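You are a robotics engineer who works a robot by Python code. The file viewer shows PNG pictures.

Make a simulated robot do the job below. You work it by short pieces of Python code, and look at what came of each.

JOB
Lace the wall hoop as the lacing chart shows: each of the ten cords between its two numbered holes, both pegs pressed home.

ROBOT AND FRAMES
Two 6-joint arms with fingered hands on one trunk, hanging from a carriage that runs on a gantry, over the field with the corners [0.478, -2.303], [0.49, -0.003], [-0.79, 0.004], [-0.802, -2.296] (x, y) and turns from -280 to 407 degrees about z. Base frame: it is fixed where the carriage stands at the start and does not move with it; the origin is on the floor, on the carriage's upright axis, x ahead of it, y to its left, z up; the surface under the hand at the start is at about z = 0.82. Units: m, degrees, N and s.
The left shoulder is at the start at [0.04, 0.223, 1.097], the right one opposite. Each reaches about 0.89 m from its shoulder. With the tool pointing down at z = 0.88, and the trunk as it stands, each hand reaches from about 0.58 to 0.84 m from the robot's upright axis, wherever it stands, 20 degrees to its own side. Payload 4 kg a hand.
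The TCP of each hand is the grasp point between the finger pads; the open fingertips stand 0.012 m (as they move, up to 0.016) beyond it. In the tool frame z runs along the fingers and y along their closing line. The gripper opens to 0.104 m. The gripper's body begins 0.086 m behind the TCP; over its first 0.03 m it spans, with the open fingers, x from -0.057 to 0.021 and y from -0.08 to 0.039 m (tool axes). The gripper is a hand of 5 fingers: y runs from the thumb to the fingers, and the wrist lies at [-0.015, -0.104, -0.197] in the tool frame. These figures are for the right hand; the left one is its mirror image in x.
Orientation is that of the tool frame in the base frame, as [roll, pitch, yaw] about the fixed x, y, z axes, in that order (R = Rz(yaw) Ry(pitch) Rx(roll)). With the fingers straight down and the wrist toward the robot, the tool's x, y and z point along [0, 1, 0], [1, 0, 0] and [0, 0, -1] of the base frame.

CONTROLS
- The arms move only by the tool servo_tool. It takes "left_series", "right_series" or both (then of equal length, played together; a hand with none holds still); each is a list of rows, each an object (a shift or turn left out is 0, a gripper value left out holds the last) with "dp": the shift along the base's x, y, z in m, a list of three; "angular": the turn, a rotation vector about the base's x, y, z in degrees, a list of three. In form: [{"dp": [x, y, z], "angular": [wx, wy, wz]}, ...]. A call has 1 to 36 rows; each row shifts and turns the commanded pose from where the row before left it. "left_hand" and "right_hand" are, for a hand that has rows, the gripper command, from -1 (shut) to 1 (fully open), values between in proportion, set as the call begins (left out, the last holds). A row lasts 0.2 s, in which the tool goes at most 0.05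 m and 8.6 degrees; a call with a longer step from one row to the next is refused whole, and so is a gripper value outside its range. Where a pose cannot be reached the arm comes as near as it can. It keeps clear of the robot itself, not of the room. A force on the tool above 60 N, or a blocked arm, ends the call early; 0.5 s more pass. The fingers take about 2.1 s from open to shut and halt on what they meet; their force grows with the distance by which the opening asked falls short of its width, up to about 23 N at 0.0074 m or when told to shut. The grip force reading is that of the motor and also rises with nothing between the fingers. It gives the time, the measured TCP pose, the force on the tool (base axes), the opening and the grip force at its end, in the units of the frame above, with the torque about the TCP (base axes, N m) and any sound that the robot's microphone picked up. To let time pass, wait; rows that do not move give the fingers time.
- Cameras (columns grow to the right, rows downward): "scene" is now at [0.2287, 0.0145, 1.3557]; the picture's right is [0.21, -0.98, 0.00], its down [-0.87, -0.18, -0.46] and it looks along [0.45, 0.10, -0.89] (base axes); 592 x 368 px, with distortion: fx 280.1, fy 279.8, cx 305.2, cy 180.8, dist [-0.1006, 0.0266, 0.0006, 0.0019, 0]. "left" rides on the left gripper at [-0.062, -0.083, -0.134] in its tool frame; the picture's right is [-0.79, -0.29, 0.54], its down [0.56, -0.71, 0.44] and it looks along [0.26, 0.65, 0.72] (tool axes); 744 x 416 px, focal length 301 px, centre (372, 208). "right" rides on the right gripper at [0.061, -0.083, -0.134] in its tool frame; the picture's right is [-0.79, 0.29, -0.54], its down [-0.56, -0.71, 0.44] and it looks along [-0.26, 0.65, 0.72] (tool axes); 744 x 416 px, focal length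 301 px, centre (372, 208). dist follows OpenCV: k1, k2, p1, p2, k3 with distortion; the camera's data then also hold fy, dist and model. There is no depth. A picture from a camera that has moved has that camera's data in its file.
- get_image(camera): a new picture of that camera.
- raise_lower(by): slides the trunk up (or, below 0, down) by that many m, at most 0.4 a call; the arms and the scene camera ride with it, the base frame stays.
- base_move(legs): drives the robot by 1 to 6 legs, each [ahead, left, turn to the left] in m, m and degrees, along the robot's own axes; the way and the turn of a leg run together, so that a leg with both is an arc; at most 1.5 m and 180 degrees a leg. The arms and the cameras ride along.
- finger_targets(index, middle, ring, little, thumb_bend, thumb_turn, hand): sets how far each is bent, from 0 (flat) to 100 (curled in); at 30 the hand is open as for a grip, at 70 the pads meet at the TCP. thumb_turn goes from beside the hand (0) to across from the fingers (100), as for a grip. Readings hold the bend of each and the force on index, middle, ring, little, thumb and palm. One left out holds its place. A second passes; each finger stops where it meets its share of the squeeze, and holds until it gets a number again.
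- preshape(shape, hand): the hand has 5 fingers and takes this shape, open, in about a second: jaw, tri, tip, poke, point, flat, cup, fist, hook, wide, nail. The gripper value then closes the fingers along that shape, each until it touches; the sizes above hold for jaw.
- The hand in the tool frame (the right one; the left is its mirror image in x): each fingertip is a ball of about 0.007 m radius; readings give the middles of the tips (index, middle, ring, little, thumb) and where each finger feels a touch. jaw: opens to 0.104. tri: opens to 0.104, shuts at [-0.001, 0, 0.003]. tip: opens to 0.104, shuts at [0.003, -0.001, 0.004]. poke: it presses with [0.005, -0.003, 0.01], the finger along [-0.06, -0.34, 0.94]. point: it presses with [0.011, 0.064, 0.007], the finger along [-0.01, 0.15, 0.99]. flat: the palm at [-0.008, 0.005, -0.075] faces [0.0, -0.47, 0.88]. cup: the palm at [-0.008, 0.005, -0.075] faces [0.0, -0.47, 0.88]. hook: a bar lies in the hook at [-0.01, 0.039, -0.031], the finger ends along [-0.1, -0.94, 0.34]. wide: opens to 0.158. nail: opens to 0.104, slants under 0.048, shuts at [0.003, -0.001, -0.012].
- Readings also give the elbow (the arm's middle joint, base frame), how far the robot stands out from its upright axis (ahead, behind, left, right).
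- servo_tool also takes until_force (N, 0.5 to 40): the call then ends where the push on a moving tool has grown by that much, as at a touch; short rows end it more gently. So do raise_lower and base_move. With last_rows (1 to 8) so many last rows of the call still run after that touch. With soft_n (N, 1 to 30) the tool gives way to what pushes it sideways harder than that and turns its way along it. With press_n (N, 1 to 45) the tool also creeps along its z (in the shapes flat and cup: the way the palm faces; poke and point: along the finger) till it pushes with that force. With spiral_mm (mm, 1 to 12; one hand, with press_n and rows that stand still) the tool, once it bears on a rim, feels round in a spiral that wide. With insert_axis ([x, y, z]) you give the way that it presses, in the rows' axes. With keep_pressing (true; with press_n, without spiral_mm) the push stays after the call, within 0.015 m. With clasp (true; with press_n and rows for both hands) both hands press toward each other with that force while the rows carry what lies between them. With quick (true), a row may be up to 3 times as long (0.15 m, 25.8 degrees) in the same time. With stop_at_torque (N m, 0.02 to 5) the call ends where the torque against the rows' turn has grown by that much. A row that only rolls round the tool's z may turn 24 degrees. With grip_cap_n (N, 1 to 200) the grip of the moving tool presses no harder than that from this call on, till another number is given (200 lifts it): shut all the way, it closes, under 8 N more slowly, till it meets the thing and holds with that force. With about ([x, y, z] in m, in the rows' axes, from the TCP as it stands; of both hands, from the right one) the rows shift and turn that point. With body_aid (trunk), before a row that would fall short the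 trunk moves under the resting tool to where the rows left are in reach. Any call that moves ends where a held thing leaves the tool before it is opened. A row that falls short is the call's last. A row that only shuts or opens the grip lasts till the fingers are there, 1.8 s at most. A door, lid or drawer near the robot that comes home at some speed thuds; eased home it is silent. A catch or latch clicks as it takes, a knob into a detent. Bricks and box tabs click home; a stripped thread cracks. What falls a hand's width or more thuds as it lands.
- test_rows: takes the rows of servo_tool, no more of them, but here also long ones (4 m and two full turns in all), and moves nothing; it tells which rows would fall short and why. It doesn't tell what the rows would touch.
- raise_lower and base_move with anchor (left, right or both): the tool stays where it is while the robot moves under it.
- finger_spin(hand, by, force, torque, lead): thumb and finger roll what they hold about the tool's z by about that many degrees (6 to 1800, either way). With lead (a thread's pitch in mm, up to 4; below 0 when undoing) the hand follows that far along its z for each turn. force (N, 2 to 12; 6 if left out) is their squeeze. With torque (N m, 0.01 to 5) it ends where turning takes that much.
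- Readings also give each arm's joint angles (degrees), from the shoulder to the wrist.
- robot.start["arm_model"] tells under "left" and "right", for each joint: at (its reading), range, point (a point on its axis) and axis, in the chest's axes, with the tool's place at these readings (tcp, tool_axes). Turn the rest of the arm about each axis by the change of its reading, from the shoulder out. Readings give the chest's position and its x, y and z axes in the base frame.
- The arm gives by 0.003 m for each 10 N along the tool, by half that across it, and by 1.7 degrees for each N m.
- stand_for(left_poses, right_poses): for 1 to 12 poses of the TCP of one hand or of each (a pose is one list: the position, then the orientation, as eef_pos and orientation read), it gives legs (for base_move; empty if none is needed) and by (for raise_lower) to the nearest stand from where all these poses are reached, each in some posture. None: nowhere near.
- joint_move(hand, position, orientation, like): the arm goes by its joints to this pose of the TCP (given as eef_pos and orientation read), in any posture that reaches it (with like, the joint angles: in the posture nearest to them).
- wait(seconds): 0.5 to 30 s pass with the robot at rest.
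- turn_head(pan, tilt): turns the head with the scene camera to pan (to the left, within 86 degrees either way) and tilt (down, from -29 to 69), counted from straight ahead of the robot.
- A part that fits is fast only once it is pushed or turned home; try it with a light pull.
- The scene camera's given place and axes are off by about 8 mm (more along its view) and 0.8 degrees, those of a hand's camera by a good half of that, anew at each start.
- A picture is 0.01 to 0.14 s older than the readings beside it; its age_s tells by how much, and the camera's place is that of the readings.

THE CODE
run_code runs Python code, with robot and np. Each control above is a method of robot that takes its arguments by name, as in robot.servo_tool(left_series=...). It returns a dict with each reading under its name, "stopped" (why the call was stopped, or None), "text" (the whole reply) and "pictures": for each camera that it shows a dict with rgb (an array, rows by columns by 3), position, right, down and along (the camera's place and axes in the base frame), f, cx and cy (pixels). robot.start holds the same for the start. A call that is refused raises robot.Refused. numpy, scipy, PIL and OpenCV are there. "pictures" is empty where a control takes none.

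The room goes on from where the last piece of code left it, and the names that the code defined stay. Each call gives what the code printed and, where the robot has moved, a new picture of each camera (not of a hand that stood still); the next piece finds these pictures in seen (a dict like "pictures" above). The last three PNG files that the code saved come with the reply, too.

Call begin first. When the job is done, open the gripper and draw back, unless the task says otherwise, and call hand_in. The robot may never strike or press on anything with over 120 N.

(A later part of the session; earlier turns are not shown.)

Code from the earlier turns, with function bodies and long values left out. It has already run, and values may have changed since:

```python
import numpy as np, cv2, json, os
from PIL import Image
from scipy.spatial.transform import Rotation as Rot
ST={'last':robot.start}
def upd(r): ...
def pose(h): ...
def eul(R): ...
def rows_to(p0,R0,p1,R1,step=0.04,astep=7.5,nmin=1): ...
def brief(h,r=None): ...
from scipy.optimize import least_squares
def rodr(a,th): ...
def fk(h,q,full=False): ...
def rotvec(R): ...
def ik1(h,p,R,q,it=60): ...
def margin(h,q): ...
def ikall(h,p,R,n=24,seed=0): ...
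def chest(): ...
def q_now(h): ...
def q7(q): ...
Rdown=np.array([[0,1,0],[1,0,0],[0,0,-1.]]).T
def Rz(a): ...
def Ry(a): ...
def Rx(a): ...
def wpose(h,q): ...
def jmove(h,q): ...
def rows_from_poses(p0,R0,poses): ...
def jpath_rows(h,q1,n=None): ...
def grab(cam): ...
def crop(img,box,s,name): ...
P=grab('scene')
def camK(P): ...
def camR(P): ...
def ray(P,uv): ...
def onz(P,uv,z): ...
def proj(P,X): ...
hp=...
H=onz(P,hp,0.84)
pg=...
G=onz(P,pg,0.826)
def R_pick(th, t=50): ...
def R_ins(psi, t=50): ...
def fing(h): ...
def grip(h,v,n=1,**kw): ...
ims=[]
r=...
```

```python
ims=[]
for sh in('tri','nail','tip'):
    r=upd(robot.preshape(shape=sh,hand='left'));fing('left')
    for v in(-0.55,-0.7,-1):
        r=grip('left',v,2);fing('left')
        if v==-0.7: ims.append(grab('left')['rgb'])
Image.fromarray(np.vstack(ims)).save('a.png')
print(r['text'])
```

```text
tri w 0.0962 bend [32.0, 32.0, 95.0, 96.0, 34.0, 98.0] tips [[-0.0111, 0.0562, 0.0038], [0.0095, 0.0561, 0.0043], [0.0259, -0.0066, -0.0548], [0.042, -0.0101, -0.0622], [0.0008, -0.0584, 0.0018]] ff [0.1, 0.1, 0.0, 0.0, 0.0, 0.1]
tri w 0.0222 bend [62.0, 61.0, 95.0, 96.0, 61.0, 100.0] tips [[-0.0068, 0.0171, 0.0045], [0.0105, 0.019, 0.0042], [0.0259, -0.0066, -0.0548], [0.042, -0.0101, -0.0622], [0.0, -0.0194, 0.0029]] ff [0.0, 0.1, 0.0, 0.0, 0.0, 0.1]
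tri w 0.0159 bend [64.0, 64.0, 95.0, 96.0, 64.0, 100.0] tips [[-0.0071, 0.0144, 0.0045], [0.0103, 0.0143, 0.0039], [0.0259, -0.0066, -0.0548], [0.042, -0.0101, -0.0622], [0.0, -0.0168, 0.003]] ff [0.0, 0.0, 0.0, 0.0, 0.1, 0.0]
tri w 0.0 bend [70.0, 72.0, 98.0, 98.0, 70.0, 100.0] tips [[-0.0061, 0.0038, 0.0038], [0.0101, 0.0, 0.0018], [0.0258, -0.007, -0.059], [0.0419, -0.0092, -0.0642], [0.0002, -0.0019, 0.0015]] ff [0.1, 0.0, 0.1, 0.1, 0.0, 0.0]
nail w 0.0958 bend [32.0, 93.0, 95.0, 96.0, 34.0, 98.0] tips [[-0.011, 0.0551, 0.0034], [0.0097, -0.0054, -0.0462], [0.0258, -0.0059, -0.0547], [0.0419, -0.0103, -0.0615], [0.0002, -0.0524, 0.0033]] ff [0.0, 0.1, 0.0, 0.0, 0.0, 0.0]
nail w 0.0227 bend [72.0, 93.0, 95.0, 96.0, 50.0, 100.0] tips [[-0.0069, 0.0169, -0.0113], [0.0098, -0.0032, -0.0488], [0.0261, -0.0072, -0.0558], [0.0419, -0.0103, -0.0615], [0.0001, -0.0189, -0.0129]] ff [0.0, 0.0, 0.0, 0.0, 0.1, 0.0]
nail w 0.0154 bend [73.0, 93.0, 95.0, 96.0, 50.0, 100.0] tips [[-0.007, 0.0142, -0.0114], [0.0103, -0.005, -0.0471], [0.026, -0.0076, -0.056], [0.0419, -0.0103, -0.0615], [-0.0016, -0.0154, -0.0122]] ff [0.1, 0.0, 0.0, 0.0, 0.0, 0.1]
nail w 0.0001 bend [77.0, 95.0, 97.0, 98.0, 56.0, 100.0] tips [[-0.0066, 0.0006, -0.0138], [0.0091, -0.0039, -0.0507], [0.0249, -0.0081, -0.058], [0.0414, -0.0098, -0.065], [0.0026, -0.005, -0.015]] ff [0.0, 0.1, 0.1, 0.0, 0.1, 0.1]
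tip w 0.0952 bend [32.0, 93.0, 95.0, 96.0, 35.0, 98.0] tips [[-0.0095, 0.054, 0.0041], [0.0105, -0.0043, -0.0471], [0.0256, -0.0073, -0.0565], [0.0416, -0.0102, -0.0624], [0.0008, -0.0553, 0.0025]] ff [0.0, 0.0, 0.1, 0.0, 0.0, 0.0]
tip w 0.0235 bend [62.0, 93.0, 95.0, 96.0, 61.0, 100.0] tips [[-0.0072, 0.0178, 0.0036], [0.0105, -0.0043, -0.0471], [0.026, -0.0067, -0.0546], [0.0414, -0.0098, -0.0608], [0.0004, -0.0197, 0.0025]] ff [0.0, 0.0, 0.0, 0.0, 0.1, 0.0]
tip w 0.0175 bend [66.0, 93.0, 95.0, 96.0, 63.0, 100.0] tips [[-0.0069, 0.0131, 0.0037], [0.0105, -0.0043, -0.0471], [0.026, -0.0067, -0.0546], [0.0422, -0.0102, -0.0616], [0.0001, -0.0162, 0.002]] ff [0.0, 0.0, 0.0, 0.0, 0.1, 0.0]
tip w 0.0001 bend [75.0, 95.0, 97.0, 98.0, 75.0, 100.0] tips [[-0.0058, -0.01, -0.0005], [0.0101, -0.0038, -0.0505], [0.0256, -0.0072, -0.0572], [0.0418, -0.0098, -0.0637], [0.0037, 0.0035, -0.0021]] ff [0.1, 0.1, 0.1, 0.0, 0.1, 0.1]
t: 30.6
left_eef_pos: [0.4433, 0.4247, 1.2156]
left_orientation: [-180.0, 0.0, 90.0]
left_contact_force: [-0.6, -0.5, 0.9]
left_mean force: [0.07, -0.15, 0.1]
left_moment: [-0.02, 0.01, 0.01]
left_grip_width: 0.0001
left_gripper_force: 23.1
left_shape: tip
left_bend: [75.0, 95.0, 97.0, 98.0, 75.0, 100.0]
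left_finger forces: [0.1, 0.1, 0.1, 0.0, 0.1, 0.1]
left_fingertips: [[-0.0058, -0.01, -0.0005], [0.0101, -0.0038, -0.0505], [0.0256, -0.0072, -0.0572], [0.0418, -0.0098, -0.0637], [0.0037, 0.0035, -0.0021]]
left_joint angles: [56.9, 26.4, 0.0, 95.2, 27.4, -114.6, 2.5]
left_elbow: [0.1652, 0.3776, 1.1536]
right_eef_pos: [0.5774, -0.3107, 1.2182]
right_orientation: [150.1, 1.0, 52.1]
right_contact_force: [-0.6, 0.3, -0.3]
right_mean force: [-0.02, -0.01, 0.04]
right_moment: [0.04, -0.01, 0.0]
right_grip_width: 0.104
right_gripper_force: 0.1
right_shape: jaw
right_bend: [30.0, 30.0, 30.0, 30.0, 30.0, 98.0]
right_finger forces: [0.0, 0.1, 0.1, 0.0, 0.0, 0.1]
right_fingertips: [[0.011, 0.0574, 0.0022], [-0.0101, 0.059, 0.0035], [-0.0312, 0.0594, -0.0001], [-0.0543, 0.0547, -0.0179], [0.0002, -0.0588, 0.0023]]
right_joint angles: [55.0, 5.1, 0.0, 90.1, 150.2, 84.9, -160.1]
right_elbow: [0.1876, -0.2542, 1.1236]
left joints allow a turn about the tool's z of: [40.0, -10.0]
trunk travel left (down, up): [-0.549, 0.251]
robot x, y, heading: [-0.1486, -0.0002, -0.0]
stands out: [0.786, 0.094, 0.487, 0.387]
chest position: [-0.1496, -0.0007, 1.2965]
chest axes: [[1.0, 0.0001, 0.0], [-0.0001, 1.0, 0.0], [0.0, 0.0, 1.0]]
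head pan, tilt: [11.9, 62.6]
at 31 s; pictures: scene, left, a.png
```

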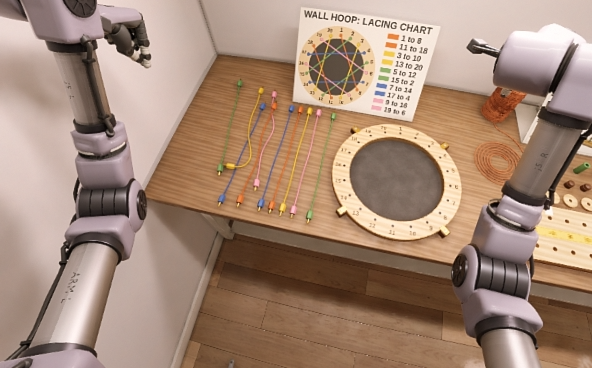

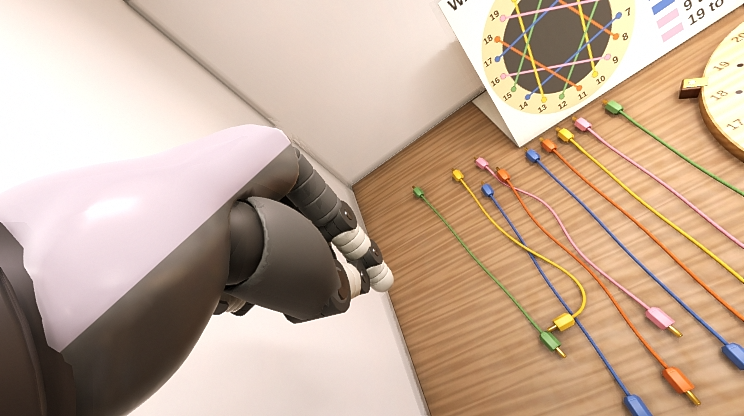

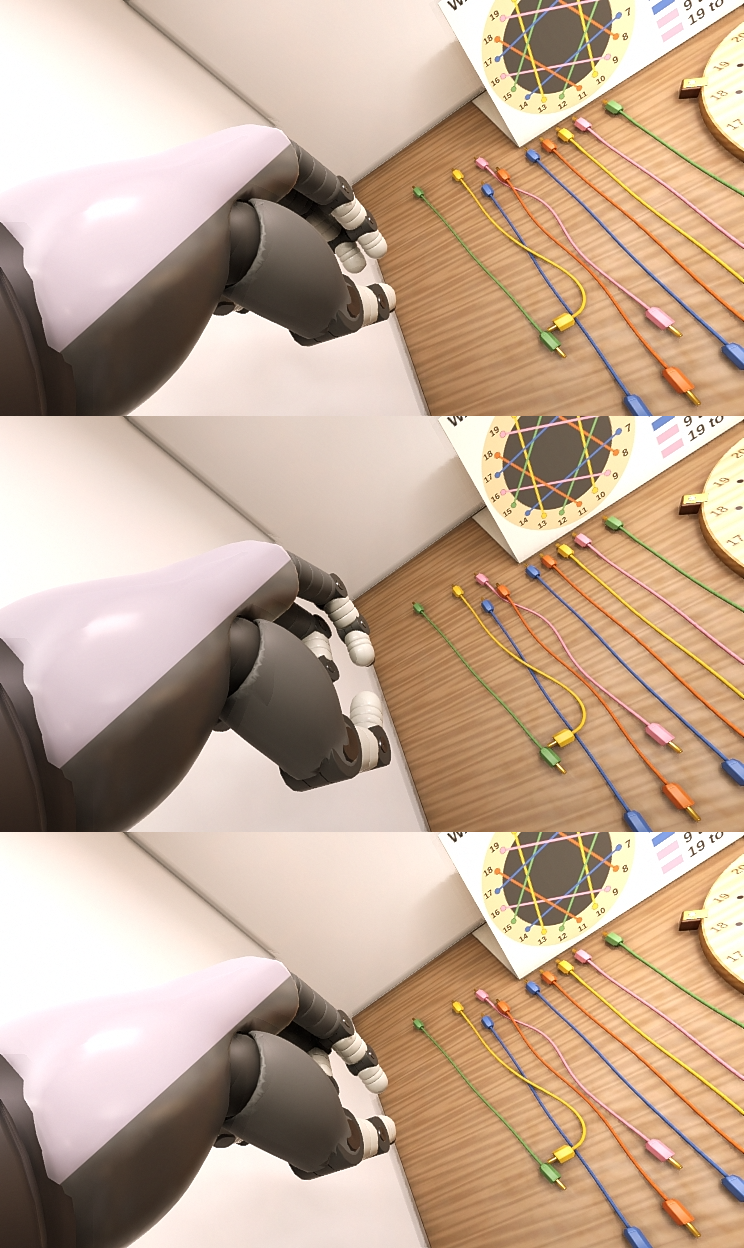

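```python
grip('left',-0.55,2);fing('left')
for q in ([50,10,90,140,75,-150],[45,15,90,135,50,-140],[40,20,90,130,25,-130]):
    try: jmove('right',np.array(q,float))
    except robot.Refused as e: print(q,e);break
```

```text
tip w 0.0216 bend [61.0, 93.0, 95.0, 96.0, 61.0, 100.0] tips [[-0.0067, 0.0176, 0.0037], [0.0105, -0.0046, -0.0477], [0.0261, -0.0064, -0.0548], [0.0412, -0.01, -0.0619], [-0.0006, -0.02, 0.0024]] ff [0.1, 0.0, 0.0, 0.0, 0.0, 0.1]
right t 33.0 pos [0.5762, -0.3964, 1.2106] ori [138.4, 0.2, 40.9] F [-0.5, -0.2, -0.4] w 0.104 gf 0.1 J [49.9, 10.1, 0.0, 90.2, 139.9, 75.0, -150.0] stop None
right t 34.2 pos [0.5996, -0.4279, 1.2495] ori [116.5, -1.3, 47.6] F [0.4, 0.5, -0.2] w 0.104 gf 0.0 J [45.2, 15.0, 0.0, 90.0, 135.1, 50.3, -140.4] stop None
right t 35.5 pos [0.6084, -0.4132, 1.2722] ori [98.6, 4.3, 60.9] F [-0.3, 0.5, 0.0] w 0.104 gf 0.1 J [40.1, 19.9, 0.0, 90.0, 129.5, 25.0, -130.0] stop None
at 35 s; pictures: scene, right, left
```

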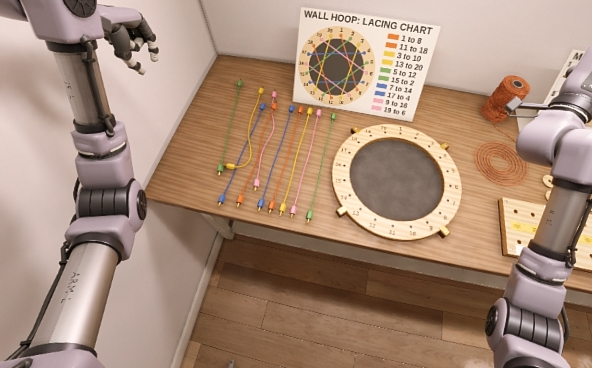

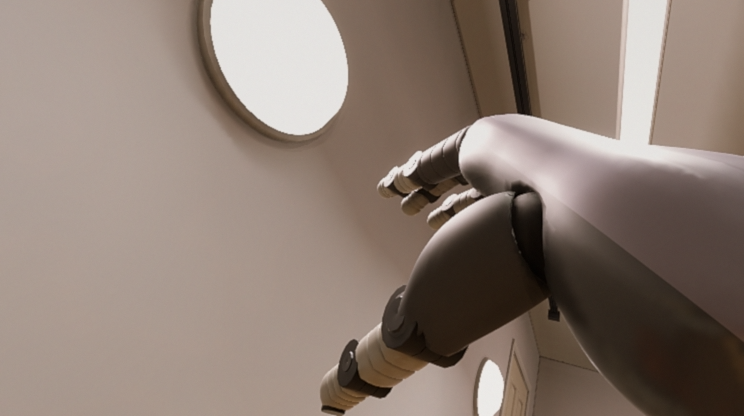

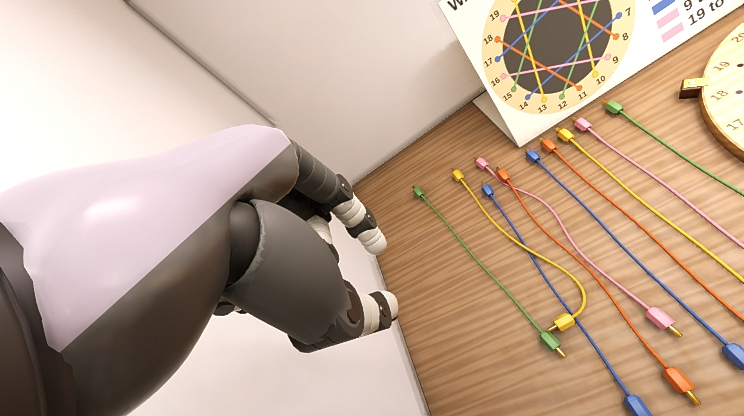

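```python
for q in ([38,22,92,105,10,-105],[36,24,95,75,-10,-70],[36,24,98,50,-30,-35],[36,26,102,40,-55,-5],[35,30,105,40,-75,15]):
    print(wpose('right',np.array(q,float))[0])
    try: jmove('right',np.array(q,float))
    except robot.Refused as e: print(q,e);break
```

```text
[ 0.5951 -0.4018  1.3068]
right t 36.5 pos [0.5957, -0.4013, 1.3074] ori [85.6, 10.7, 68.8] F [0.4, 0.5, 0.4] w 0.104 gf 0.0 J [38.1, 22.1, 0.0, 92.0, 105.1, 9.9, -104.9] stop None
[ 0.5862 -0.3643  1.2942]
right t 37.9 pos [0.5862, -0.3638, 1.2947] ori [90.4, 21.7, 86.5] F [-0.1, -0.5, 0.1] w 0.104 gf 0.0 J [36.1, 23.9, 0.0, 95.2, 73.5, -10.2, -68.7] stop None
[ 0.578  -0.3476  1.2528]
right t 39.2 pos [0.5777, -0.3459, 1.2532] ori [111.2, 17.0, 101.5] F [-0.1, 0.7, 0.5] w 0.104 gf 0.1 J [36.0, 23.9, 0.0, 98.2, 49.9, -30.0, -34.7] stop None
[ 0.5453 -0.3478  1.1972]
right t 40.4 pos [0.5451, -0.3477, 1.1985] ori [135.2, -1.2, 104.6] F [-0.4, 0.4, 0.2] w 0.1041 gf 0.1 J [36.0, 25.8, 0.0, 102.3, 39.5, -55.3, -4.6] stop None
[ 0.4969 -0.3622  1.1506]
right t 41.4 pos [0.4984, -0.362, 1.1506] ori [155.4, -15.3, 96.1] F [0.1, -0.2, -1.2] w 0.1041 gf 0.0 J [35.1, 30.0, 0.0, 105.0, 40.3, -75.1, 15.2] stop None
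at 41 s; pictures: scene, right
```

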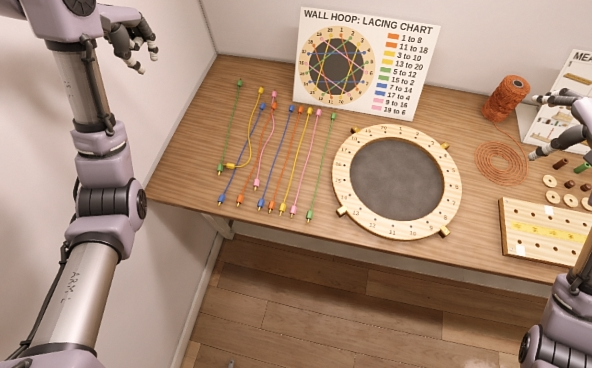

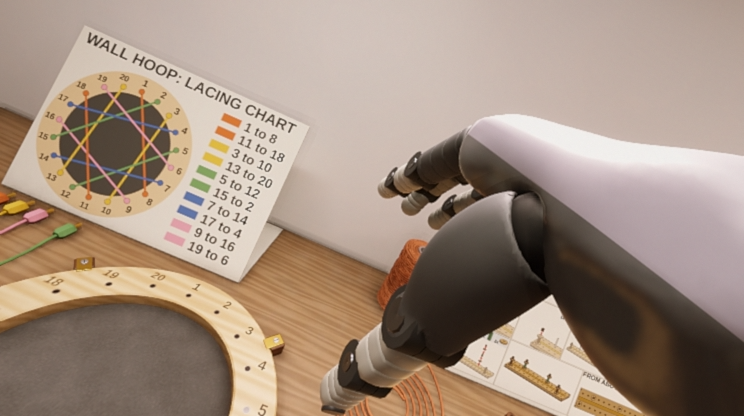

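```python
upd(robot.preshape(shape='tip',hand='right'));grip('right',-0.55,2);fing('right')
# nominal camera mounts from the readings
def mount_from(h,P):
    p,R=pose(h);return R.T@(np.array(P['position'])-p),R.T@camR(P)
MT={}
for h in('left','right'):
    r=upd(robot.get_image(camera=h));print(list(r.keys())[:6]);MT[h]=mount_from(h,r['pictures'][h]);print(MT[h])
Ps=grab('scene');Pr=grab('right');Pl=grab('left')
def tri(obs):
    A=np.zeros((3,3));b=np.zeros(3)
    for P,uv in obs:
        v=ray(P,uv)[0];M=np.eye(3)-np.outer(v,v);A+=M;b+=M@np.array(P['position'])
    return np.linalg.solve(A,b)
print('chart TL',tri([(Ps,(301,7)),(Pr,(84,25))]),'TR',tri([(Ps,(440,26)),(Pr,(310,126))]),'BR',tri([(Ps,(412,121)),(Pr,(240,281))]))
print('BL',tri([(Ps,(292.5,101.5)),(Pl,(520,146))]),'corner',tri([(Ps,(218,55)),(Pl,(352,188))]))
print(onz(Pl,[(352,188),(428,414),(472,100)],0.82))
print('h1',tri([(Ps,hp[0]),(Pr,(189,296))]),'h18',tri([(Ps,hp[17]),(Pr,(55,292))]))
```

```text
tip w 0.0201 bend [62.0, 93.0, 95.0, 96.0, 64.0, 100.0] tips [[0.0069, 0.0179, 0.004], [-0.0101, -0.0037, -0.0462], [-0.0257, -0.0076, -0.055], [-0.0422, -0.0097, -0.0619], [0.0006, -0.0196, 0.0027]] ff [0.1, 0.0, 0.0, 0.0, 0.1, 0.0]
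['stopped', 'text', 'taken', 'pictures']
(array([-0.0622, -0.0831, -0.1341]), array([[-0.7889,  0.5583,  0.2567],
       [-0.289 , -0.7057,  0.647 ],
       [ 0.5423,  0.4362,  0.718 ]]))
['stopped', 'text', 'taken', 'pictures']
(array([ 0.0626, -0.0838, -0.1355]), array([[-0.7881, -0.5597, -0.2562],
       [ 0.2888, -0.7037,  0.6492],
       [-0.5437,  0.4375,  0.7162]]))
chart TL [0.8695 0.1933 1.0943] TR [ 0.8771 -0.207   1.093 ] BR [ 0.7417 -0.2095  0.8337]
BL [0.7674 0.2081 0.7944] corner [1.0454 0.6232 0.7243]
[[0.9388 0.5832 0.82  ]
 [0.4122 0.5958 0.82  ]
 [0.9347 0.2153 0.82  ]]
h1 [ 0.6686 -0.1685  0.8472] h18 [ 0.5997 -0.0423  0.8526]
at 45 s; pictures: scene, right
```

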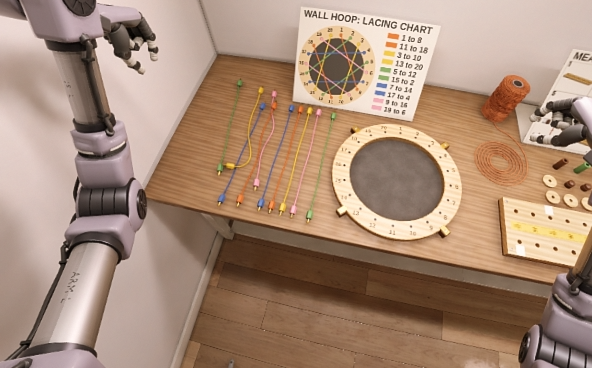

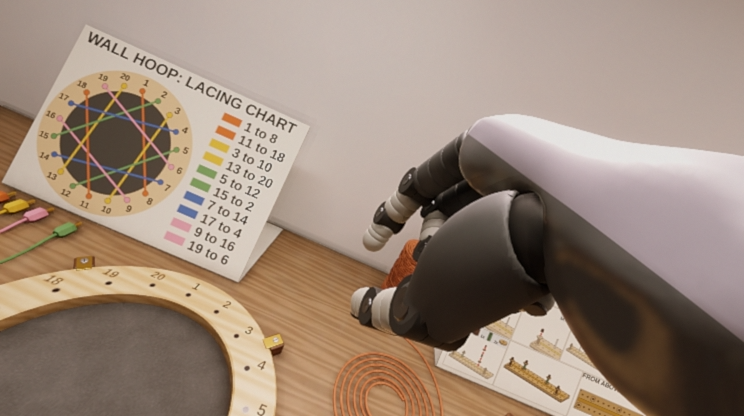

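```python
TZ=0.82
SG={'left':-1,'right':1}
def hand_pts(h):
    s=SG[h]
    L=[(0.061,-0.083,-0.134,0.028),(0.03,-0.09,-0.16,0.025),(-0.012,-0.045,-0.115,0.04),(-0.015,-0.005,-0.08,0.04),(-0.04,0.0,-0.07,0.022),(-0.048,0.025,-0.045,0.011),(-0.03,0.032,-0.03,0.011),(-0.01,0.032,-0.024,0.011),(0.01,0.035,-0.035,0.011),(0.0,-0.04,-0.045,0.016),(-0.015,-0.075,-0.16,0.042)]
    L=np.array(L);L[:,0]*=s;return L
HP={h:hand_pts(h) for h in SG}
def arm_spheres(h,q,c,C,hand=True):
    p,R,P,A=fk(h,q,True)
    w1=P[3]+A[3]*((P[4]-P[3])@A[3])
    S=[]
    for a,b,r,n in((P[1],P[2],0.055,5),(P[2],P[3],0.06,3),(P[3],w1,0.048,5),(w1,P[4]+(P[4]-w1)*0.2,0.048,3),(P[4],P[5],0.045,2)):
        for t in np.linspace(0,1,n): S.append(np.r_[a+(b-a)*t,r])
    S=np.array(S)
    if hand: S=np.r_[S,np.c_[HP[h][:,:3]@R.T+p,HP[h][:,3]]]
    S[:,:3]=S[:,:3]@C.T+c
    return S
def boxd(X,lo,hi):
    d=np.maximum(np.array(lo)-X,X-np.array(hi));return np.linalg.norm(np.maximum(d,0),axis=1)+np.minimum(d.max(1),0)
CH_O=np.array([0.743,0,0.82]);CH_U=np.array([0.872-0.743,0,1.095-0.82]);CH_L=np.linalg.norm(CH_U);CH_U/=CH_L;CH_N=np.array([-CH_U[2],0,CH_U[0]])
def clear(S,detail=False):
    X=S[:,:3];r=S[:,3]
    Xc=np.c_[(X-CH_O)@CH_U,X[:,1],(X-CH_O)@CH_N]
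    D={'table':boxd(X,[0.29,-1.6,0.7],[0.96,0.6,TZ]),'lwall':0.565-X[:,1],'bwall':0.935-X[:,0],
       'chart':boxd(Xc,[0,-0.215,-0.15],[CH_L,0.208,0]),'spool':boxd(X,[0.76,-0.58,0.8],[0.9,-0.45,0.96]),
       'card':boxd(X,[0.7,-1.1,0.8],[0.95,-0.55,1.12]),'rail':boxd(X,[0.3,-1.5,0.8],[0.75,-0.5,0.88])}
    D={k:(v-r) for k,v in D.items()}
    if detail: return {k:(round(float(v.min()),3),int(v.argmin())) for k,v in D.items()}
    return min(v.min() for v in D.values())
def solve(h,p,R,q0=None,c=None,C=None):
    if c is None: c,C=chest()
    q0=q_now(h) if q0 is None else q0
    return ik1(h,C.T@(np.array(p)-c),C.T@R,q0)
def interp(p0,R0,p1,R1,n):
    rv=rotvec(R1@R0.T)
    return [(p0+(np.array(p1)-p0)*k/n,Rot.from_rotvec(rv*k/n).as_matrix()@R0) for k in range(1,n+1)]
def check_path(h,poses,q0=None,c=None,C=None):
    if c is None: c,C=chest()
    q=q_now(h) if q0 is None else q0;mm=99;cl=9;jump=0;err=0
    for p,R in poses:
        q1,e=solve(h,p,R,q,c,C);jump=max(jump,np.abs(q1-q).max());q=q1;err=max(err,e)
        mm=min(mm,margin(h,q));cl=min(cl,clear(arm_spheres(h,q,c,C)))
    return dict(q=q,margin=round(mm,1),clear=round(cl,3),jump=round(jump,1),err=round(err,4))
def run_rows(h,rows,**kw):
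    r=None
    for i in range(0,len(rows),36):
        r=upd(robot.servo_tool(**{h+'_series':rows[i:i+36]},**kw))
        if r['stopped']: print('STOPPED',r['stopped']);break
    return r
def line(h,p1,R1=None,step=0.03,astep=6,minclear=0.0,minmargin=0.5,check=True,**kw):
    p0,R0=pose(h);R1=R0 if R1 is None else R1
    rows=rows_to(p0,R0,p1,R1,step,astep)
    if check:
        ck=check_path(h,interp(p0,R0,p1,R1,max(len(rows),3)))
        if ck['err']>1e-3 or ck['margin']<minmargin or ck['clear']<minclear or ck['jump']>30: raise Exception('bad path %s'%ck)
    return run_rows(h,rows,**kw)
def jline(h,q1,minclear=0.02):
    q0=q_now(h);c,C=chest();q1=np.array(q1,float)
    cl=min(clear(arm_spheres(h,q0+(q1-q0)*t,c,C)) for t in np.linspace(0.05,1,20))
    if cl<minclear: raise Exception('jline clearance %.3f'%cl)
    r=run_rows(h,jpath_rows(h,q1))
    if np.abs(q_now(h)-q1).max()>4: print('posture differs',q_now(h),q1)
    return r
def look_pose(h,X,R,uv,dist):
    t,Rc=MT[h];v=np.array([(uv[0]-372)/300.7,(uv[1]-208)/300.7,1]);v/=np.linalg.norm(v)
    return np.array(X)-R@(t+Rc@v*dist)
MT['right']=(np.array([0.0615,-0.083,-0.134]),MT['right'][1])
for h in SG: print(clear(arm_spheres(h,q_now(h),*chest()),True))
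HC=np.array([0.512,-0.167,0.845])
for b in([-0.15,0,1.297],[-0.1,-0.2,1.297],[0,-0.3,1.297]):
  for h,uv in(('left',(560,220)),('right',(184,220))):
    for yaw in(-40,-10,20,50):
      for roll in(0,30):
        R=Rz(yaw*SG[h])@Rx(-roll*SG[h])@Rdown
        p=look_pose(h,HC,R,uv,0.36)
        q,e=solve(h,p,R,np.array([35,30,105,40,-75,15.]),np.array(b),np.eye(3))
        if e<1e-3 and margin(h,q)>2: print(b,h,yaw,roll,p,np.round(q),round(margin(h,q)),round(clear(arm_spheres(h,q,np.array(b),np.eye(3))),3))
```

```text
{'table': (0.296, 5), 'lwall': (0.064, 15), 'bwall': (0.446, 26), 'chart': (0.461, 26), 'spool': (0.945, 26), 'card': (0.975, 18), 'rail': (0.858, 2)}
{'table': (0.26, 6), 'lwall': (0.732, 0), 'bwall': (0.406, 25), 'chart': (0.382, 25), 'spool': (0.322, 24), 'card': (0.231, 23), 'rail': (0.235, 6)}
[-0.15, 0, 1.297] right -40 0 [ 0.3911 -0.2311  1.0385] [  30.  -20.  104.  -44. -100.   24.] 3 0.226
[-0.15, 0, 1.297] right -10 0 [ 0.4394 -0.283   1.0385] [  34.   -1.  103.   -7. -100.    7.] 15 0.211
[-0.15, 0, 1.297] right 20 0 [ 0.5071 -0.3038  1.0385] [ 44.  10.  85.  22. -94. -16.] 21 0.23
[-0.15, 0, 1.297] right 50 0 [ 0.5761 -0.2879  1.0385] [ 69.  10.  38.  34. -86. -54.] 29 0.216
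[-0.15, 0, 1.297] right 50 30 [ 0.489  -0.2148  1.076 ] [ 38.  -8. 101.   4. -95. -56.] 15 0.222
[-0.1, -0.2, 1.297] left 20 0 [ 0.5081 -0.0298  1.0387] [  37.  -11.   98.    1. -100.  -16.] 12 0.197
[-0.1, -0.2, 1.297] left 50 0 [ 0.5772 -0.0463  1.0387] [ 53.  -4.  71.  24. -96. -39.] 19 0.203
[-0.1, -0.2, 1.297] right 50 0 [ 0.5761 -0.2879  1.0385] [ 53. -12.  69.  17. -94. -37.] 11 0.215
[0, -0.3, 1.297] left -10 0 [ 0.44   -0.0502  1.0387] [  18.  -14.  133.  -21. -112.   -5.] 3 0.146
[0, -0.3, 1.297] left 20 0 [ 0.5081 -0.0298  1.0387] [  24.   11.  123.   24. -109.   -6.] 6 0.139
[0, -0.3, 1.297] left 50 0 [ 0.5772 -0.0463  1.0387] [  37.   12.  101.   42. -108.  -31.] 7 0.168
at 45 s; pictures: none, as the robot has not moved
```

```python
CAL=[]
def shot(h):
    P=grab(h);p,R=pose(h)
    P=dict(P);P['tp']=p;P['tR']=R;P['h']=h;P['q']=q_now(h);P['chest']=chest();return P
def rest(h):
    return upd(robot.wait(seconds=0.5))
h='right'
for yaw,roll,uv,d in((20,0,(184,220),0.36),(-10,0,(184,220),0.36),(-35,-5,(200,200),0.34),(50,30,(184,220),0.36),(50,0,(184,220),0.30),(20,-10,(230,150),0.27)):
    R=Rz(yaw)@Rx(-roll)@Rdown;p=look_pose(h,HC,R,uv,d)
    try:
        line(h,p,R,minclear=0.05);rest(h);brief(h);CAL.append(shot(h))
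    except Exception as e: print(e)
def sheet(ims,name,cols=2):
    ims=list(ims)
    while len(ims)%cols: ims.append(np.zeros_like(ims[0]))
    Image.fromarray(np.vstack([np.hstack(ims[i:i+cols]) for i in range(0,len(ims),cols)])).save(name)
sheet([P['rgb'] for P in CAL],'a.png')
for P in CAL: print(P['tR'].T@(np.array(P['position'])-P['tp']))
```

```text
right t 46.7 pos [0.5064, -0.3022, 1.0379] ori [179.7, 0.4, 109.8] F [-0.3, 0.5, 0.0] w 0.0208 gf 0.1 J [43.7, 9.8, 0.0, 85.9, 21.4, -94.2, -16.1] stop None
right t 48.6 pos [0.438, -0.2856, 1.0387] ori [-179.7, -0.1, 79.9] F [0.1, 0.6, -0.2] w 0.0208 gf 0.0 J [33.6, -0.7, 0.0, 103.8, -6.6, -101.0, 6.8] stop None
right t 50.4 pos [0.3905, -0.2479, 1.0065] ori [179.7, -4.2, 59.7] F [-0.4, 1.0, 0.7] w 0.0208 gf 0.1 J [24.1, -13.4, 0.0, 110.0, -28.1, -97.2, 20.3] stop None
right t 54.4 pos [0.4901, -0.2157, 1.076] ori [179.7, 30.0, 139.3] F [0.0, 0.6, 0.0] w 0.0208 gf 0.0 J [38.2, -8.2, 0.0, 101.8, 3.5, -94.8, -55.7] stop None
right t 56.7 pos [0.5807, -0.2646, 0.9831] ori [-179.9, -0.1, 140.6] F [0.3, -0.5, -0.4] w 0.0208 gf 0.1 J [68.3, 7.1, 0.0, 30.0, 33.6, -78.0, -57.8] stop None
right t 58.8 pos [0.4869, -0.3101, 0.9034] ori [-179.9, -9.9, 109.9] F [-0.5, -0.3, 0.3] w 0.0208 gf 0.1 J [33.9, 14.5, 0.0, 76.5, 34.7, -79.3, -18.1] stop None
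[ 0.0606 -0.0842 -0.1345]
[ 0.0632 -0.0823 -0.135 ]
[ 0.0612 -0.0826 -0.1348]
[ 0.0618 -0.0831 -0.1341]
[ 0.0612 -0.0832 -0.1362]
[ 0.061  -0.0831 -0.1352]
at 59 s; pictures: scene, right, a.png
```

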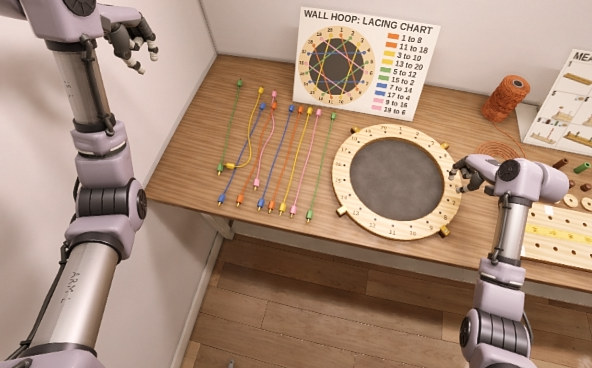

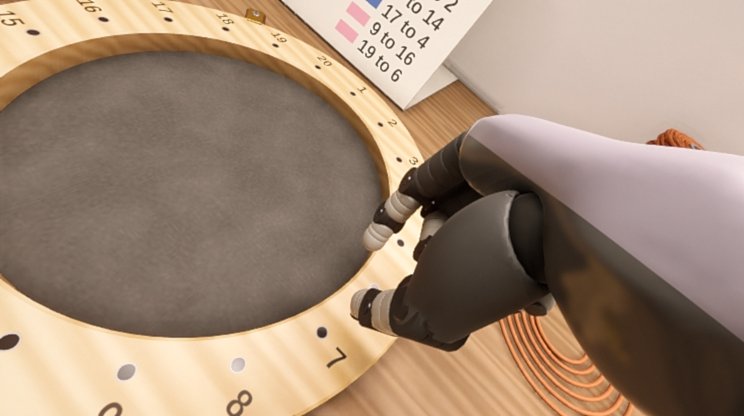

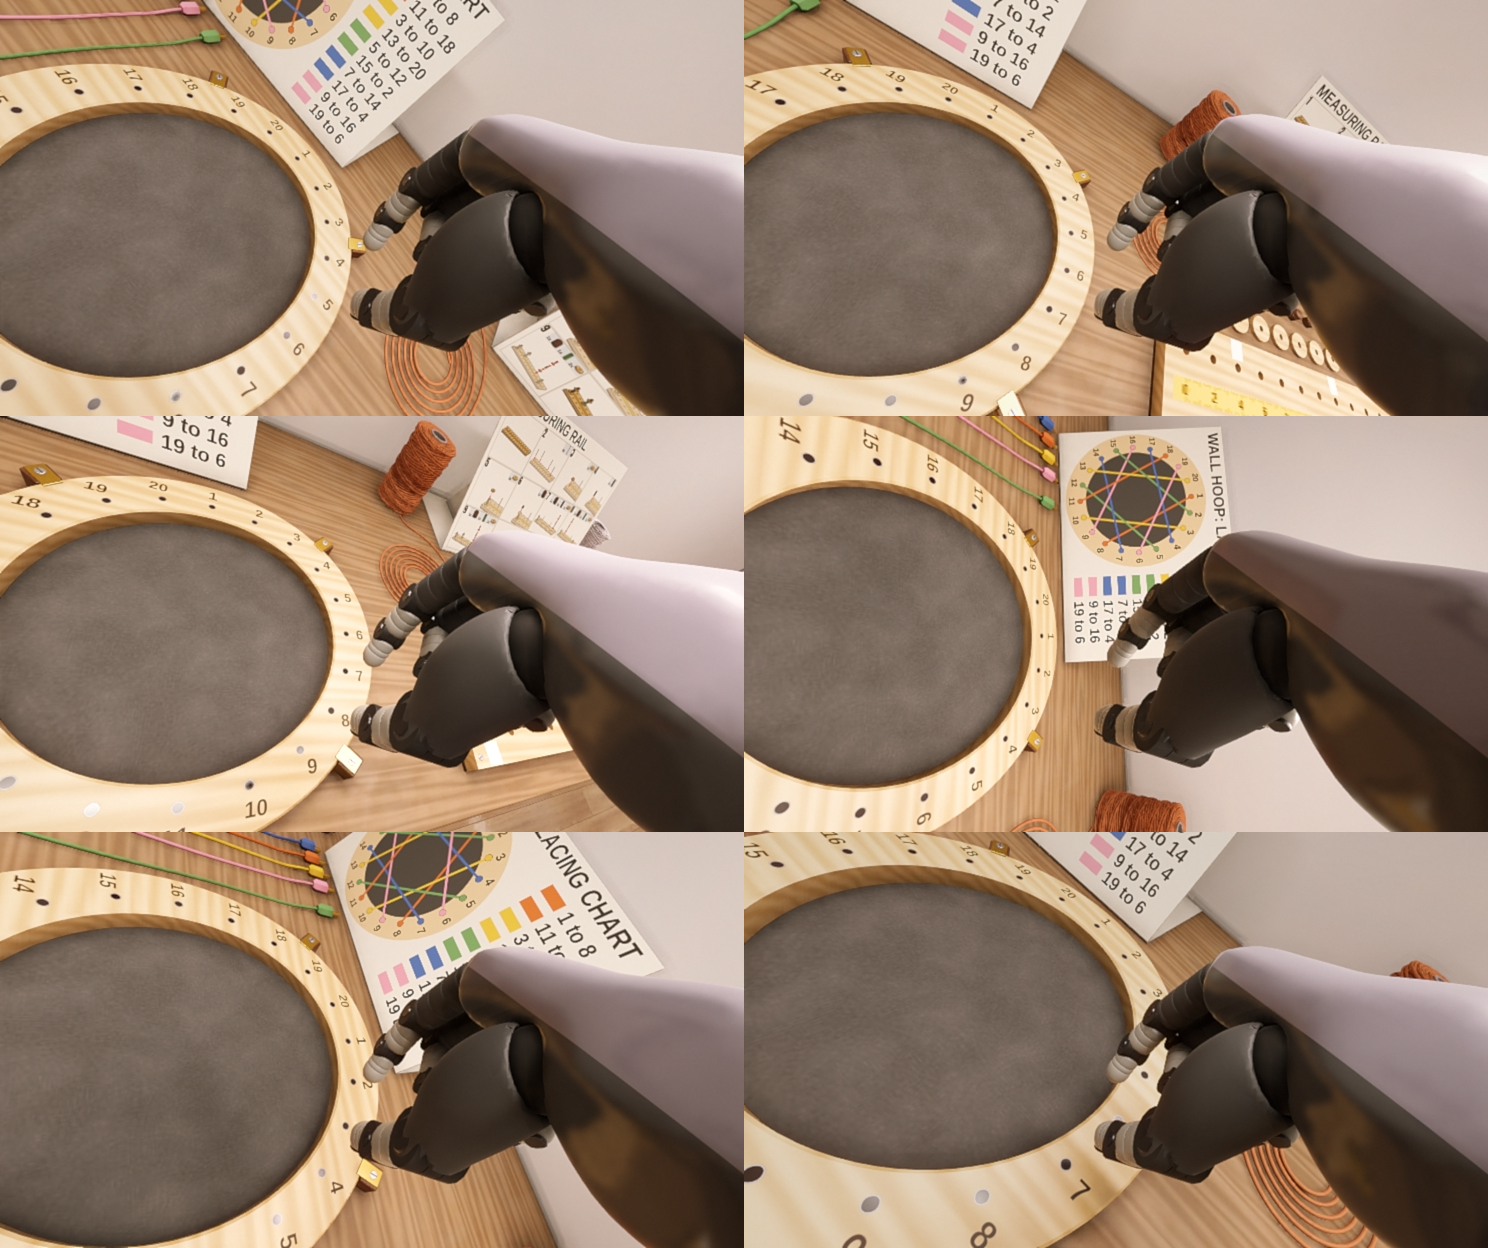

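```python
p,R=pose('right');line('right',p+[0,-0.03,0.15])
QPARK_R=np.array([5,25,125,30,-60,15.])
print(wpose('right',QPARK_R)[0],clear(arm_spheres('right',QPARK_R,*chest()),True))
jline('right',QPARK_R);brief('right')
jline('left',[40,15,100,25,-95,0]);brief('left')
r=upd(robot.base_move(legs=[[0.05,-0.2,0]]));print(r['chest position'],r['robot x, y, heading'])
h='left'
for yaw,roll,uv,d in((20,0,(520,200),0.38),(-5,0,(520,200),0.36),(50,0,(540,200),0.33),(50,25,(540,200),0.38),(20,-10,(514,170),0.29)):
    R=Rz(-yaw)@Rx(roll)@Rdown;p=look_pose(h,HC,R,uv,d)
    try:
        line(h,p,R,minclear=0.05);rest(h);brief(h);CAL.append(shot(h))
    except Exception as e: print(e)
sheet([P['rgb'] for P in CAL if P['h']=='left'],'a.png')
```

```text
[ 0.3983 -0.2888  1.0323] {'table': (0.216, 27), 'lwall': (0.732, 0), 'bwall': (0.505, 24), 'chart': (0.397, 25), 'spool': (0.368, 24), 'card': (0.344, 23), 'rail': (0.233, 22)}
right t 62.9 pos [0.3994, -0.2891, 1.0322] ori [151.4, -12.4, 100.4] F [0.2, 0.7, -0.6] w 0.0208 gf 0.0 J [5.1, 24.9, 0.0, 125.1, 29.7, -60.3, 15.0] stop None
left t 64.4 pos [0.4855, 0.3171, 1.0915] ori [172.2, 4.5, 80.4] F [0.4, -0.2, -0.4] w 0.0217 gf 0.2 J [40.0, 14.9, 0.0, 100.0, 24.8, -94.9, -0.1] stop None
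[-0.0992, -0.1995, 1.2953] [-0.1007, -0.1979, 0.2]
left t 68.5 pos [0.4612, -0.0294, 1.0425] ori [179.9, 0.1, 69.9] F [-0.5, 0.1, 0.3] w 0.0217 gf 0.0 J [32.3, -13.6, 0.0, 109.5, -1.6, -106.6, -17.4] stop None
bad path {'q': array([ 22.7912, -34.2929, 112.3245, -36.188 , -93.8683,  -8.6172]), 'margin': np.float64(-11.3), 'clear': np.float64(0.2), 'jump': np.float64(7.1), 'err': np.float64(0.0)}
left t 70.4 pos [0.5633, -0.0425, 1.0025] ori [-179.7, 0.0, 40.0] F [0.0, 0.4, -0.4] w 0.0217 gf 0.0 J [47.6, -4.1, 0.0, 74.4, 23.5, -95.2, -39.8] stop None
bad path {'q': array([  34.6474,  -27.8521,  107.6054,  -13.7521, -100.2463,  -58.9649]), 'margin': np.float64(-4.9), 'clear': np.float64(0.203), 'jump': np.float64(9.4), 'err': np.float64(0.0)}
left t 72.5 pos [0.4872, -0.0217, 0.9293] ori [179.6, 9.9, 70.0] F [1.4, 0.7, 0.0] w 0.0217 gf 0.0 J [25.7, -3.8, 0.0, 96.7, 15.9, -88.8, -11.4] stop None
at 72 s; pictures: scene, right, left, a.png
```

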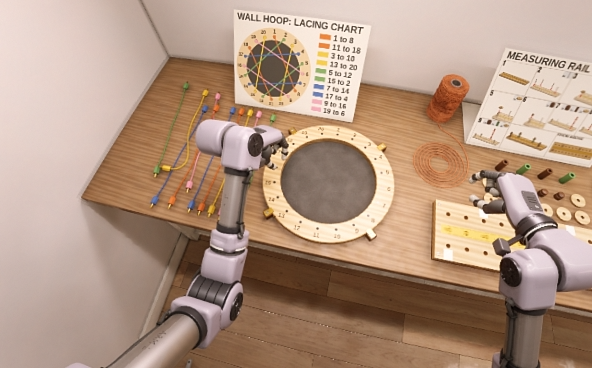

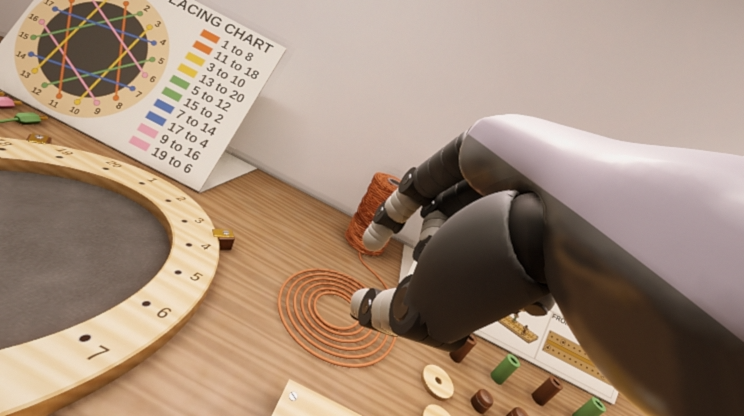

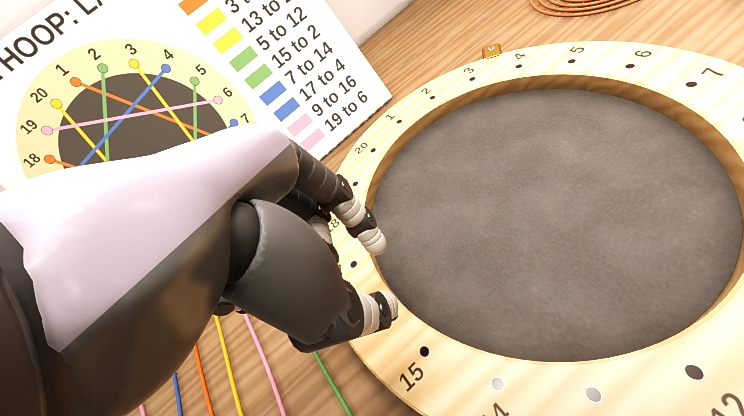

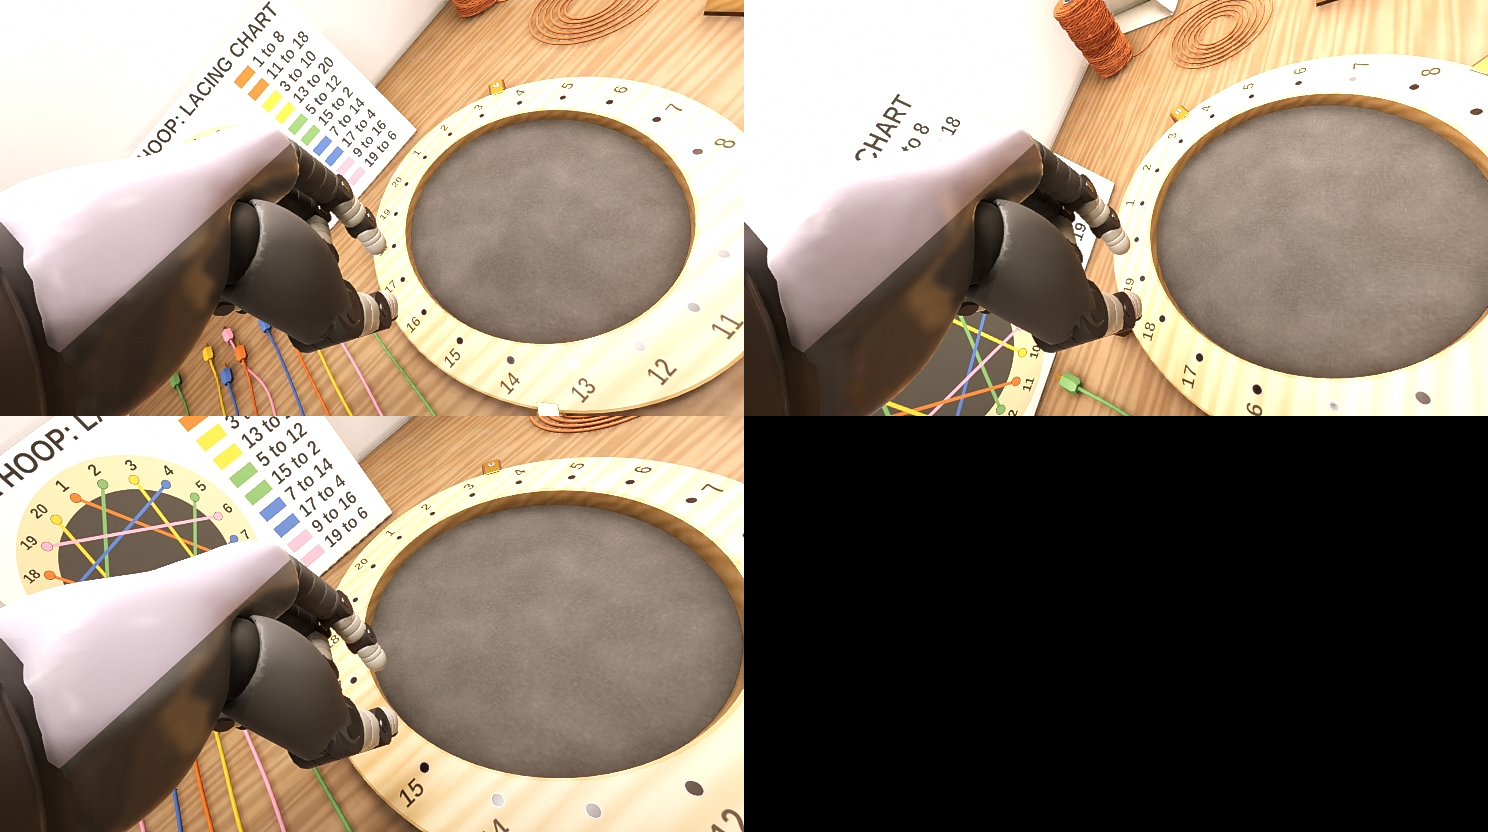

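```python
p,R=pose('left');line('left',p+[0,0,0.12])
r=upd(robot.base_move(legs=[[0.0,-0.18,0]]));print(r['chest position'],r['robot x, y, heading'])
h='left'
for yaw,roll,uv,d in((-5,0,(520,200),0.36),(-25,-10,(520,200),0.36),(10,20,(520,200),0.36),(50,25,(540,200),0.38),(70,0,(540,200),0.33),(30,-25,(500,200),0.33)):
    R=Rz(-yaw)@Rx(roll)@Rdown;p=look_pose(h,HC,R,uv,d)
    try:
        line(h,p,R,minclear=0.05);rest(h);brief(h);CAL.append(shot(h))
    except Exception as e: print(e)
def cam_of(P,mt=None):
    t,Rc=mt or MT[P['h']]
    Q=dict(P);R=P['tR'];Q['position']=P['tp']+R@t;M=R@Rc;Q['right'],Q['down'],Q['along']=M.T;return Q
def rectify(Q,c,z,half,res=0.0002):
    n=int(2*half/res)+1;g=np.linspace(-half,half,n)
    # picture: up = +x, left = +y
    X,Y=np.meshgrid(c[0]-g,c[1]-g,indexing='ij')
    uv=proj(Q,np.c_[X.ravel(),Y.ravel(),np.full(X.size,z)]).astype(np.float32).reshape(n,n,2)
    return cv2.remap(Q['rgb'],uv[...,0]-0.5,uv[...,1]-0.5,cv2.INTER_CUBIC),X,Y
def ring(hp_):
    a=hp_[4]-np.arange(20)*np.pi/10
    return np.c_[hp_[0]+hp_[3]*np.cos(a),hp_[1]+hp_[3]*np.sin(a),np.full(20,hp_[2])]
RING=np.array([0.512,-0.167,0.845,0.155,np.radians(-0.8)])
def detect(Q,Xp,half=0.011):
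    im,X,Y=rectify(Q,Xp,Xp[2],half)
    f=im.astype(np.float32);med=np.median(f.reshape(-1,3),0)
    d=np.clip(1-f[...,0]/med[0],0,1)
    k=cv2.GaussianBlur(d,(0,0),7)
    i,j=np.unravel_index(k[15:-15,15:-15].argmax(),k[15:-15,15:-15].shape);i+=15;j+=15
    pk=k[i,j]
    if pk<0.3: return None
    m=(d>0.5*d[i-4:i+5,j-4:j+5].mean()).astype(np.uint8)
    n,l=cv2.connectedComponents(m);m=l==l[i,j]
    if l[i,j]==0: return None
    dia=2*np.sqrt(m.sum()/np.pi)*0.0002
    ev=np.linalg.eigvalsh(np.cov(X[m],Y[m]))
    if not(0.004<dia<0.0085) or ev[1]/ev[0]>1.7: return None
    return proj(Q,[X[m].mean(),Y[m].mean(),Xp[2]])[0],dia
def collect():
    O=[]
    for n,P in enumerate(CAL):
        Q=cam_of(P);Hh=ring(RING);uv=proj(Q,Hh)
        for k in range(20):
            if 12<uv[k,0]<732 and 10<uv[k,1]<406:
                d=detect(Q,Hh[k])
                if d: O.append((n,k,d[0],d[1]))
    return O
O=collect();print(len(O),np.bincount([o[0] for o in O]),np.median([o[3] for o in O]))
MT0={h:(MT[h][0].copy(),MT[h][1].copy()) for h in MT}
def bundle(O):
    N=len(CAL)
    def unpack(x):
        mt={h:(MT0[h][0]+x[5+6*i:8+6*i],Rot.from_rotvec(x[8+6*i:11+6*i]).as_matrix()@MT0[h][1]) for i,h in enumerate(('left','right'))}
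        return x[:5],mt,x[17:].reshape(N,6)
    def res(x):
        rg,mt,dv=unpack(x);Hh=ring(rg);out=[]
        Qs=[]
        for P,d in zip(CAL,dv):
            P2=dict(P);P2['tp']=P['tp']+d[:3];P2['tR']=Rot.from_rotvec(d[3:]).as_matrix()@P['tR'];Qs.append(cam_of(P2,mt[P['h']]))
        for n,k,uv,_ in O: out.append((proj(Qs[n],Hh[k])[0]-uv)/0.4)
        return np.r_[np.ravel(out),(dv/np.array([0.0007]*3+[0.0015]*3)).ravel(),x[5:17]/np.array(([0.005]*3+[0.01]*3)*2)]
    s=least_squares(res,np.r_[RING,np.zeros(12+6*N)],loss='soft_l1',x_scale=0.001)
    rg,mt,dv=unpack(s.x);e=res(s.x)[:2*len(O)]*0.4
    print('rms px',np.sqrt((e**2).mean()),'med',np.median(np.abs(e)),'ring',rg,np.degrees(rg[4]));print('mount',s.x[5:17]);print(dv*1000)
    cov=np.linalg.inv(s.jac.T@s.jac);print('sd',np.sqrt(np.diag(cov))[:17]*1000)
    return rg,mt
RING,MT=bundle(O);O=collect();print(len(O));RING,MT=bundle(O)
```

```text
[-0.0989, -0.3787, 1.2947] [-0.0948, -0.3811, -0.1]
left t 77.8 pos [0.4171, -0.0659, 1.0239] ori [179.9, -0.2, 94.8] F [-0.3, -0.7, -0.1] w 0.0221 gf 0.0 J [22.5, 8.8, 0.0, 120.0, 5.9, -105.5, 7.5] stop None
left t 79.5 pos [0.3745, -0.0775, 1.0042] ori [-179.5, 10.5, 115.3] F [1.2, 0.0, 0.0] w 0.0221 gf 0.0 J [13.0, 5.7, 0.0, 128.3, -1.9, -104.2, 28.1] stop None
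left t 82.0 pos [0.4367, -0.109, 1.0516] ori [179.8, -20.3, 79.6] F [-0.4, 0.4, 0.3] w 0.0221 gf 0.0 J [27.9, -12.2, 0.0, 115.3, -21.7, -100.9, -28.0] stop None
left t 84.4 pos [0.4808, -0.0837, 1.0802] ori [-180.0, -25.0, 40.2] F [0.1, -0.8, -0.7] w 0.0221 gf 0.0 J [33.0, 10.9, 0.0, 114.4, 25.7, -103.6, -44.7] stop None
bad path {'q': array([ 64.5924,  12.5021,  41.6278,  41.3226, -97.9934, -73.068 ]), 'margin': np.float64(12.5), 'clear': np.float64(0.187), 'jump': np.float64(19.0), 'err': np.float64(0.0136)}
left t 87.1 pos [0.5144, -0.0008, 0.9427] ori [-180.0, 24.8, 60.0] F [0.3, -0.5, 0.1] w 0.0221 gf 0.0 J [45.4, 26.8, 0.0, 57.8, 60.5, -90.4, -30.1] stop None
90 [ 1 10  9  6  5  2  9  5  1 10 14 10  8] 0.005850171658889868
rms px 0.13692915505784517 med 0.05758989211196308 ring [ 0.512  -0.163   0.844   0.16   -0.0098] -0.5625737762345483
mount [-0.0014 -0.0003 -0.0045 -0.0033 -0.0085 -0.0058  0.0022 -0.0005  0.0031  0.0057  0.0005  0.0081]
[[-0.8915 -0.162  -0.0748 -0.1369  0.5007  0.001 ]
 [ 0.2481  1.0868 -0.318   0.2348 -0.0807  0.4933]
 [ 0.2058 -0.4717 -0.0497 -0.5912  0.2866  0.4081]
 [-0.3632 -0.268  -0.0555 -0.0866  0.3876  0.0552]
 [ 0.6908  0.6109  0.2263  0.6013 -0.1805 -1.0947]
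 [-0.051  -0.5878  0.0644 -0.1253 -0.0428 -0.3599]
 [-0.3638 -0.0484 -0.1771 -0.1234  0.5803 -0.1136]
 [-0.0407 -0.0904 -0.293   0.1223  0.146   0.1585]
 [-0.0686  0.0187 -0.087   0.0444  0.0973 -0.0141]
 [ 0.0436 -0.0419  0.5435 -0.8936 -0.0645  0.7467]
 [ 0.8823  0.2011  0.0262  1.0403 -0.7522 -0.7938]
 [-0.4233  0.0745 -0.0308  0.1512  0.4828  0.3567]
 [ 0.212   0.0953  0.3226 -0.1659 -0.7206 -0.1385]
 [ 0.      0.      0.      0.      0.      0.    ]]
sd [0.6736 0.5675 1.3077 1.1835 5.3073 1.2506 1.4478 2.3855 1.9527 1.7461 5.2738 1.2191 1.3858 2.1737 2.3928 1.7033 5.3672]
184
rms px 0.10267448865036317 med 0.040204199208176306 ring [ 0.5122 -0.1628  0.8434  0.1601 -0.0052] -0.2991910437744895
mount [-0.0019 -0.0002 -0.004  -0.0032 -0.0094 -0.0106  0.0018 -0.0001  0.0036  0.0055  0.0005  0.0037]
[[-0.811  -0.2988 -0.0407  0.1482  0.9837 -0.2726]
 [ 0.2107  1.1333 -0.2198  0.0888  0.0111  0.4873]
 [ 0.1062 -0.4386 -0.0845 -0.6203  0.4799  0.5013]
 [-0.3884 -0.1016 -0.534  -0.8547  0.1718  1.0588]
 [ 0.8247  0.5539  0.1798  0.4439 -0.259  -0.8591]
 [ 0.0309 -0.9121  0.2853  0.5749 -0.0936 -1.8563]
 [-0.595  -0.0367 -0.2073 -0.0127  0.4424 -0.0495]
 [ 0.3239 -0.2469 -0.7364  0.3952 -0.056  -0.1187]
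 [ 0.2511 -0.5458 -0.2559 -0.8419  0.3082  0.8762]
 [ 0.0564  0.1016  0.654  -0.5751  0.203   0.259 ]
 [ 0.7053  0.3201  0.125   1.7398 -1.0346 -1.0404]
 [-1.093   0.1776 -0.0238 -0.208   0.4258  1.4005]
 [ 0.097   0.4045  0.2736  0.2723 -0.4906 -0.6323]
 [-0.1411  0.0584  0.5548  0.034  -0.1362  0.0978]]
sd [0.5944 0.5184 1.0057 0.9481 3.1518 0.8679 1.0896 1.86   1.0738 1.0204 3.105  0.936  1.0358 1.7849 1.5311 1.3672 3.2226]
at 87 s; pictures: scene, right, left
```

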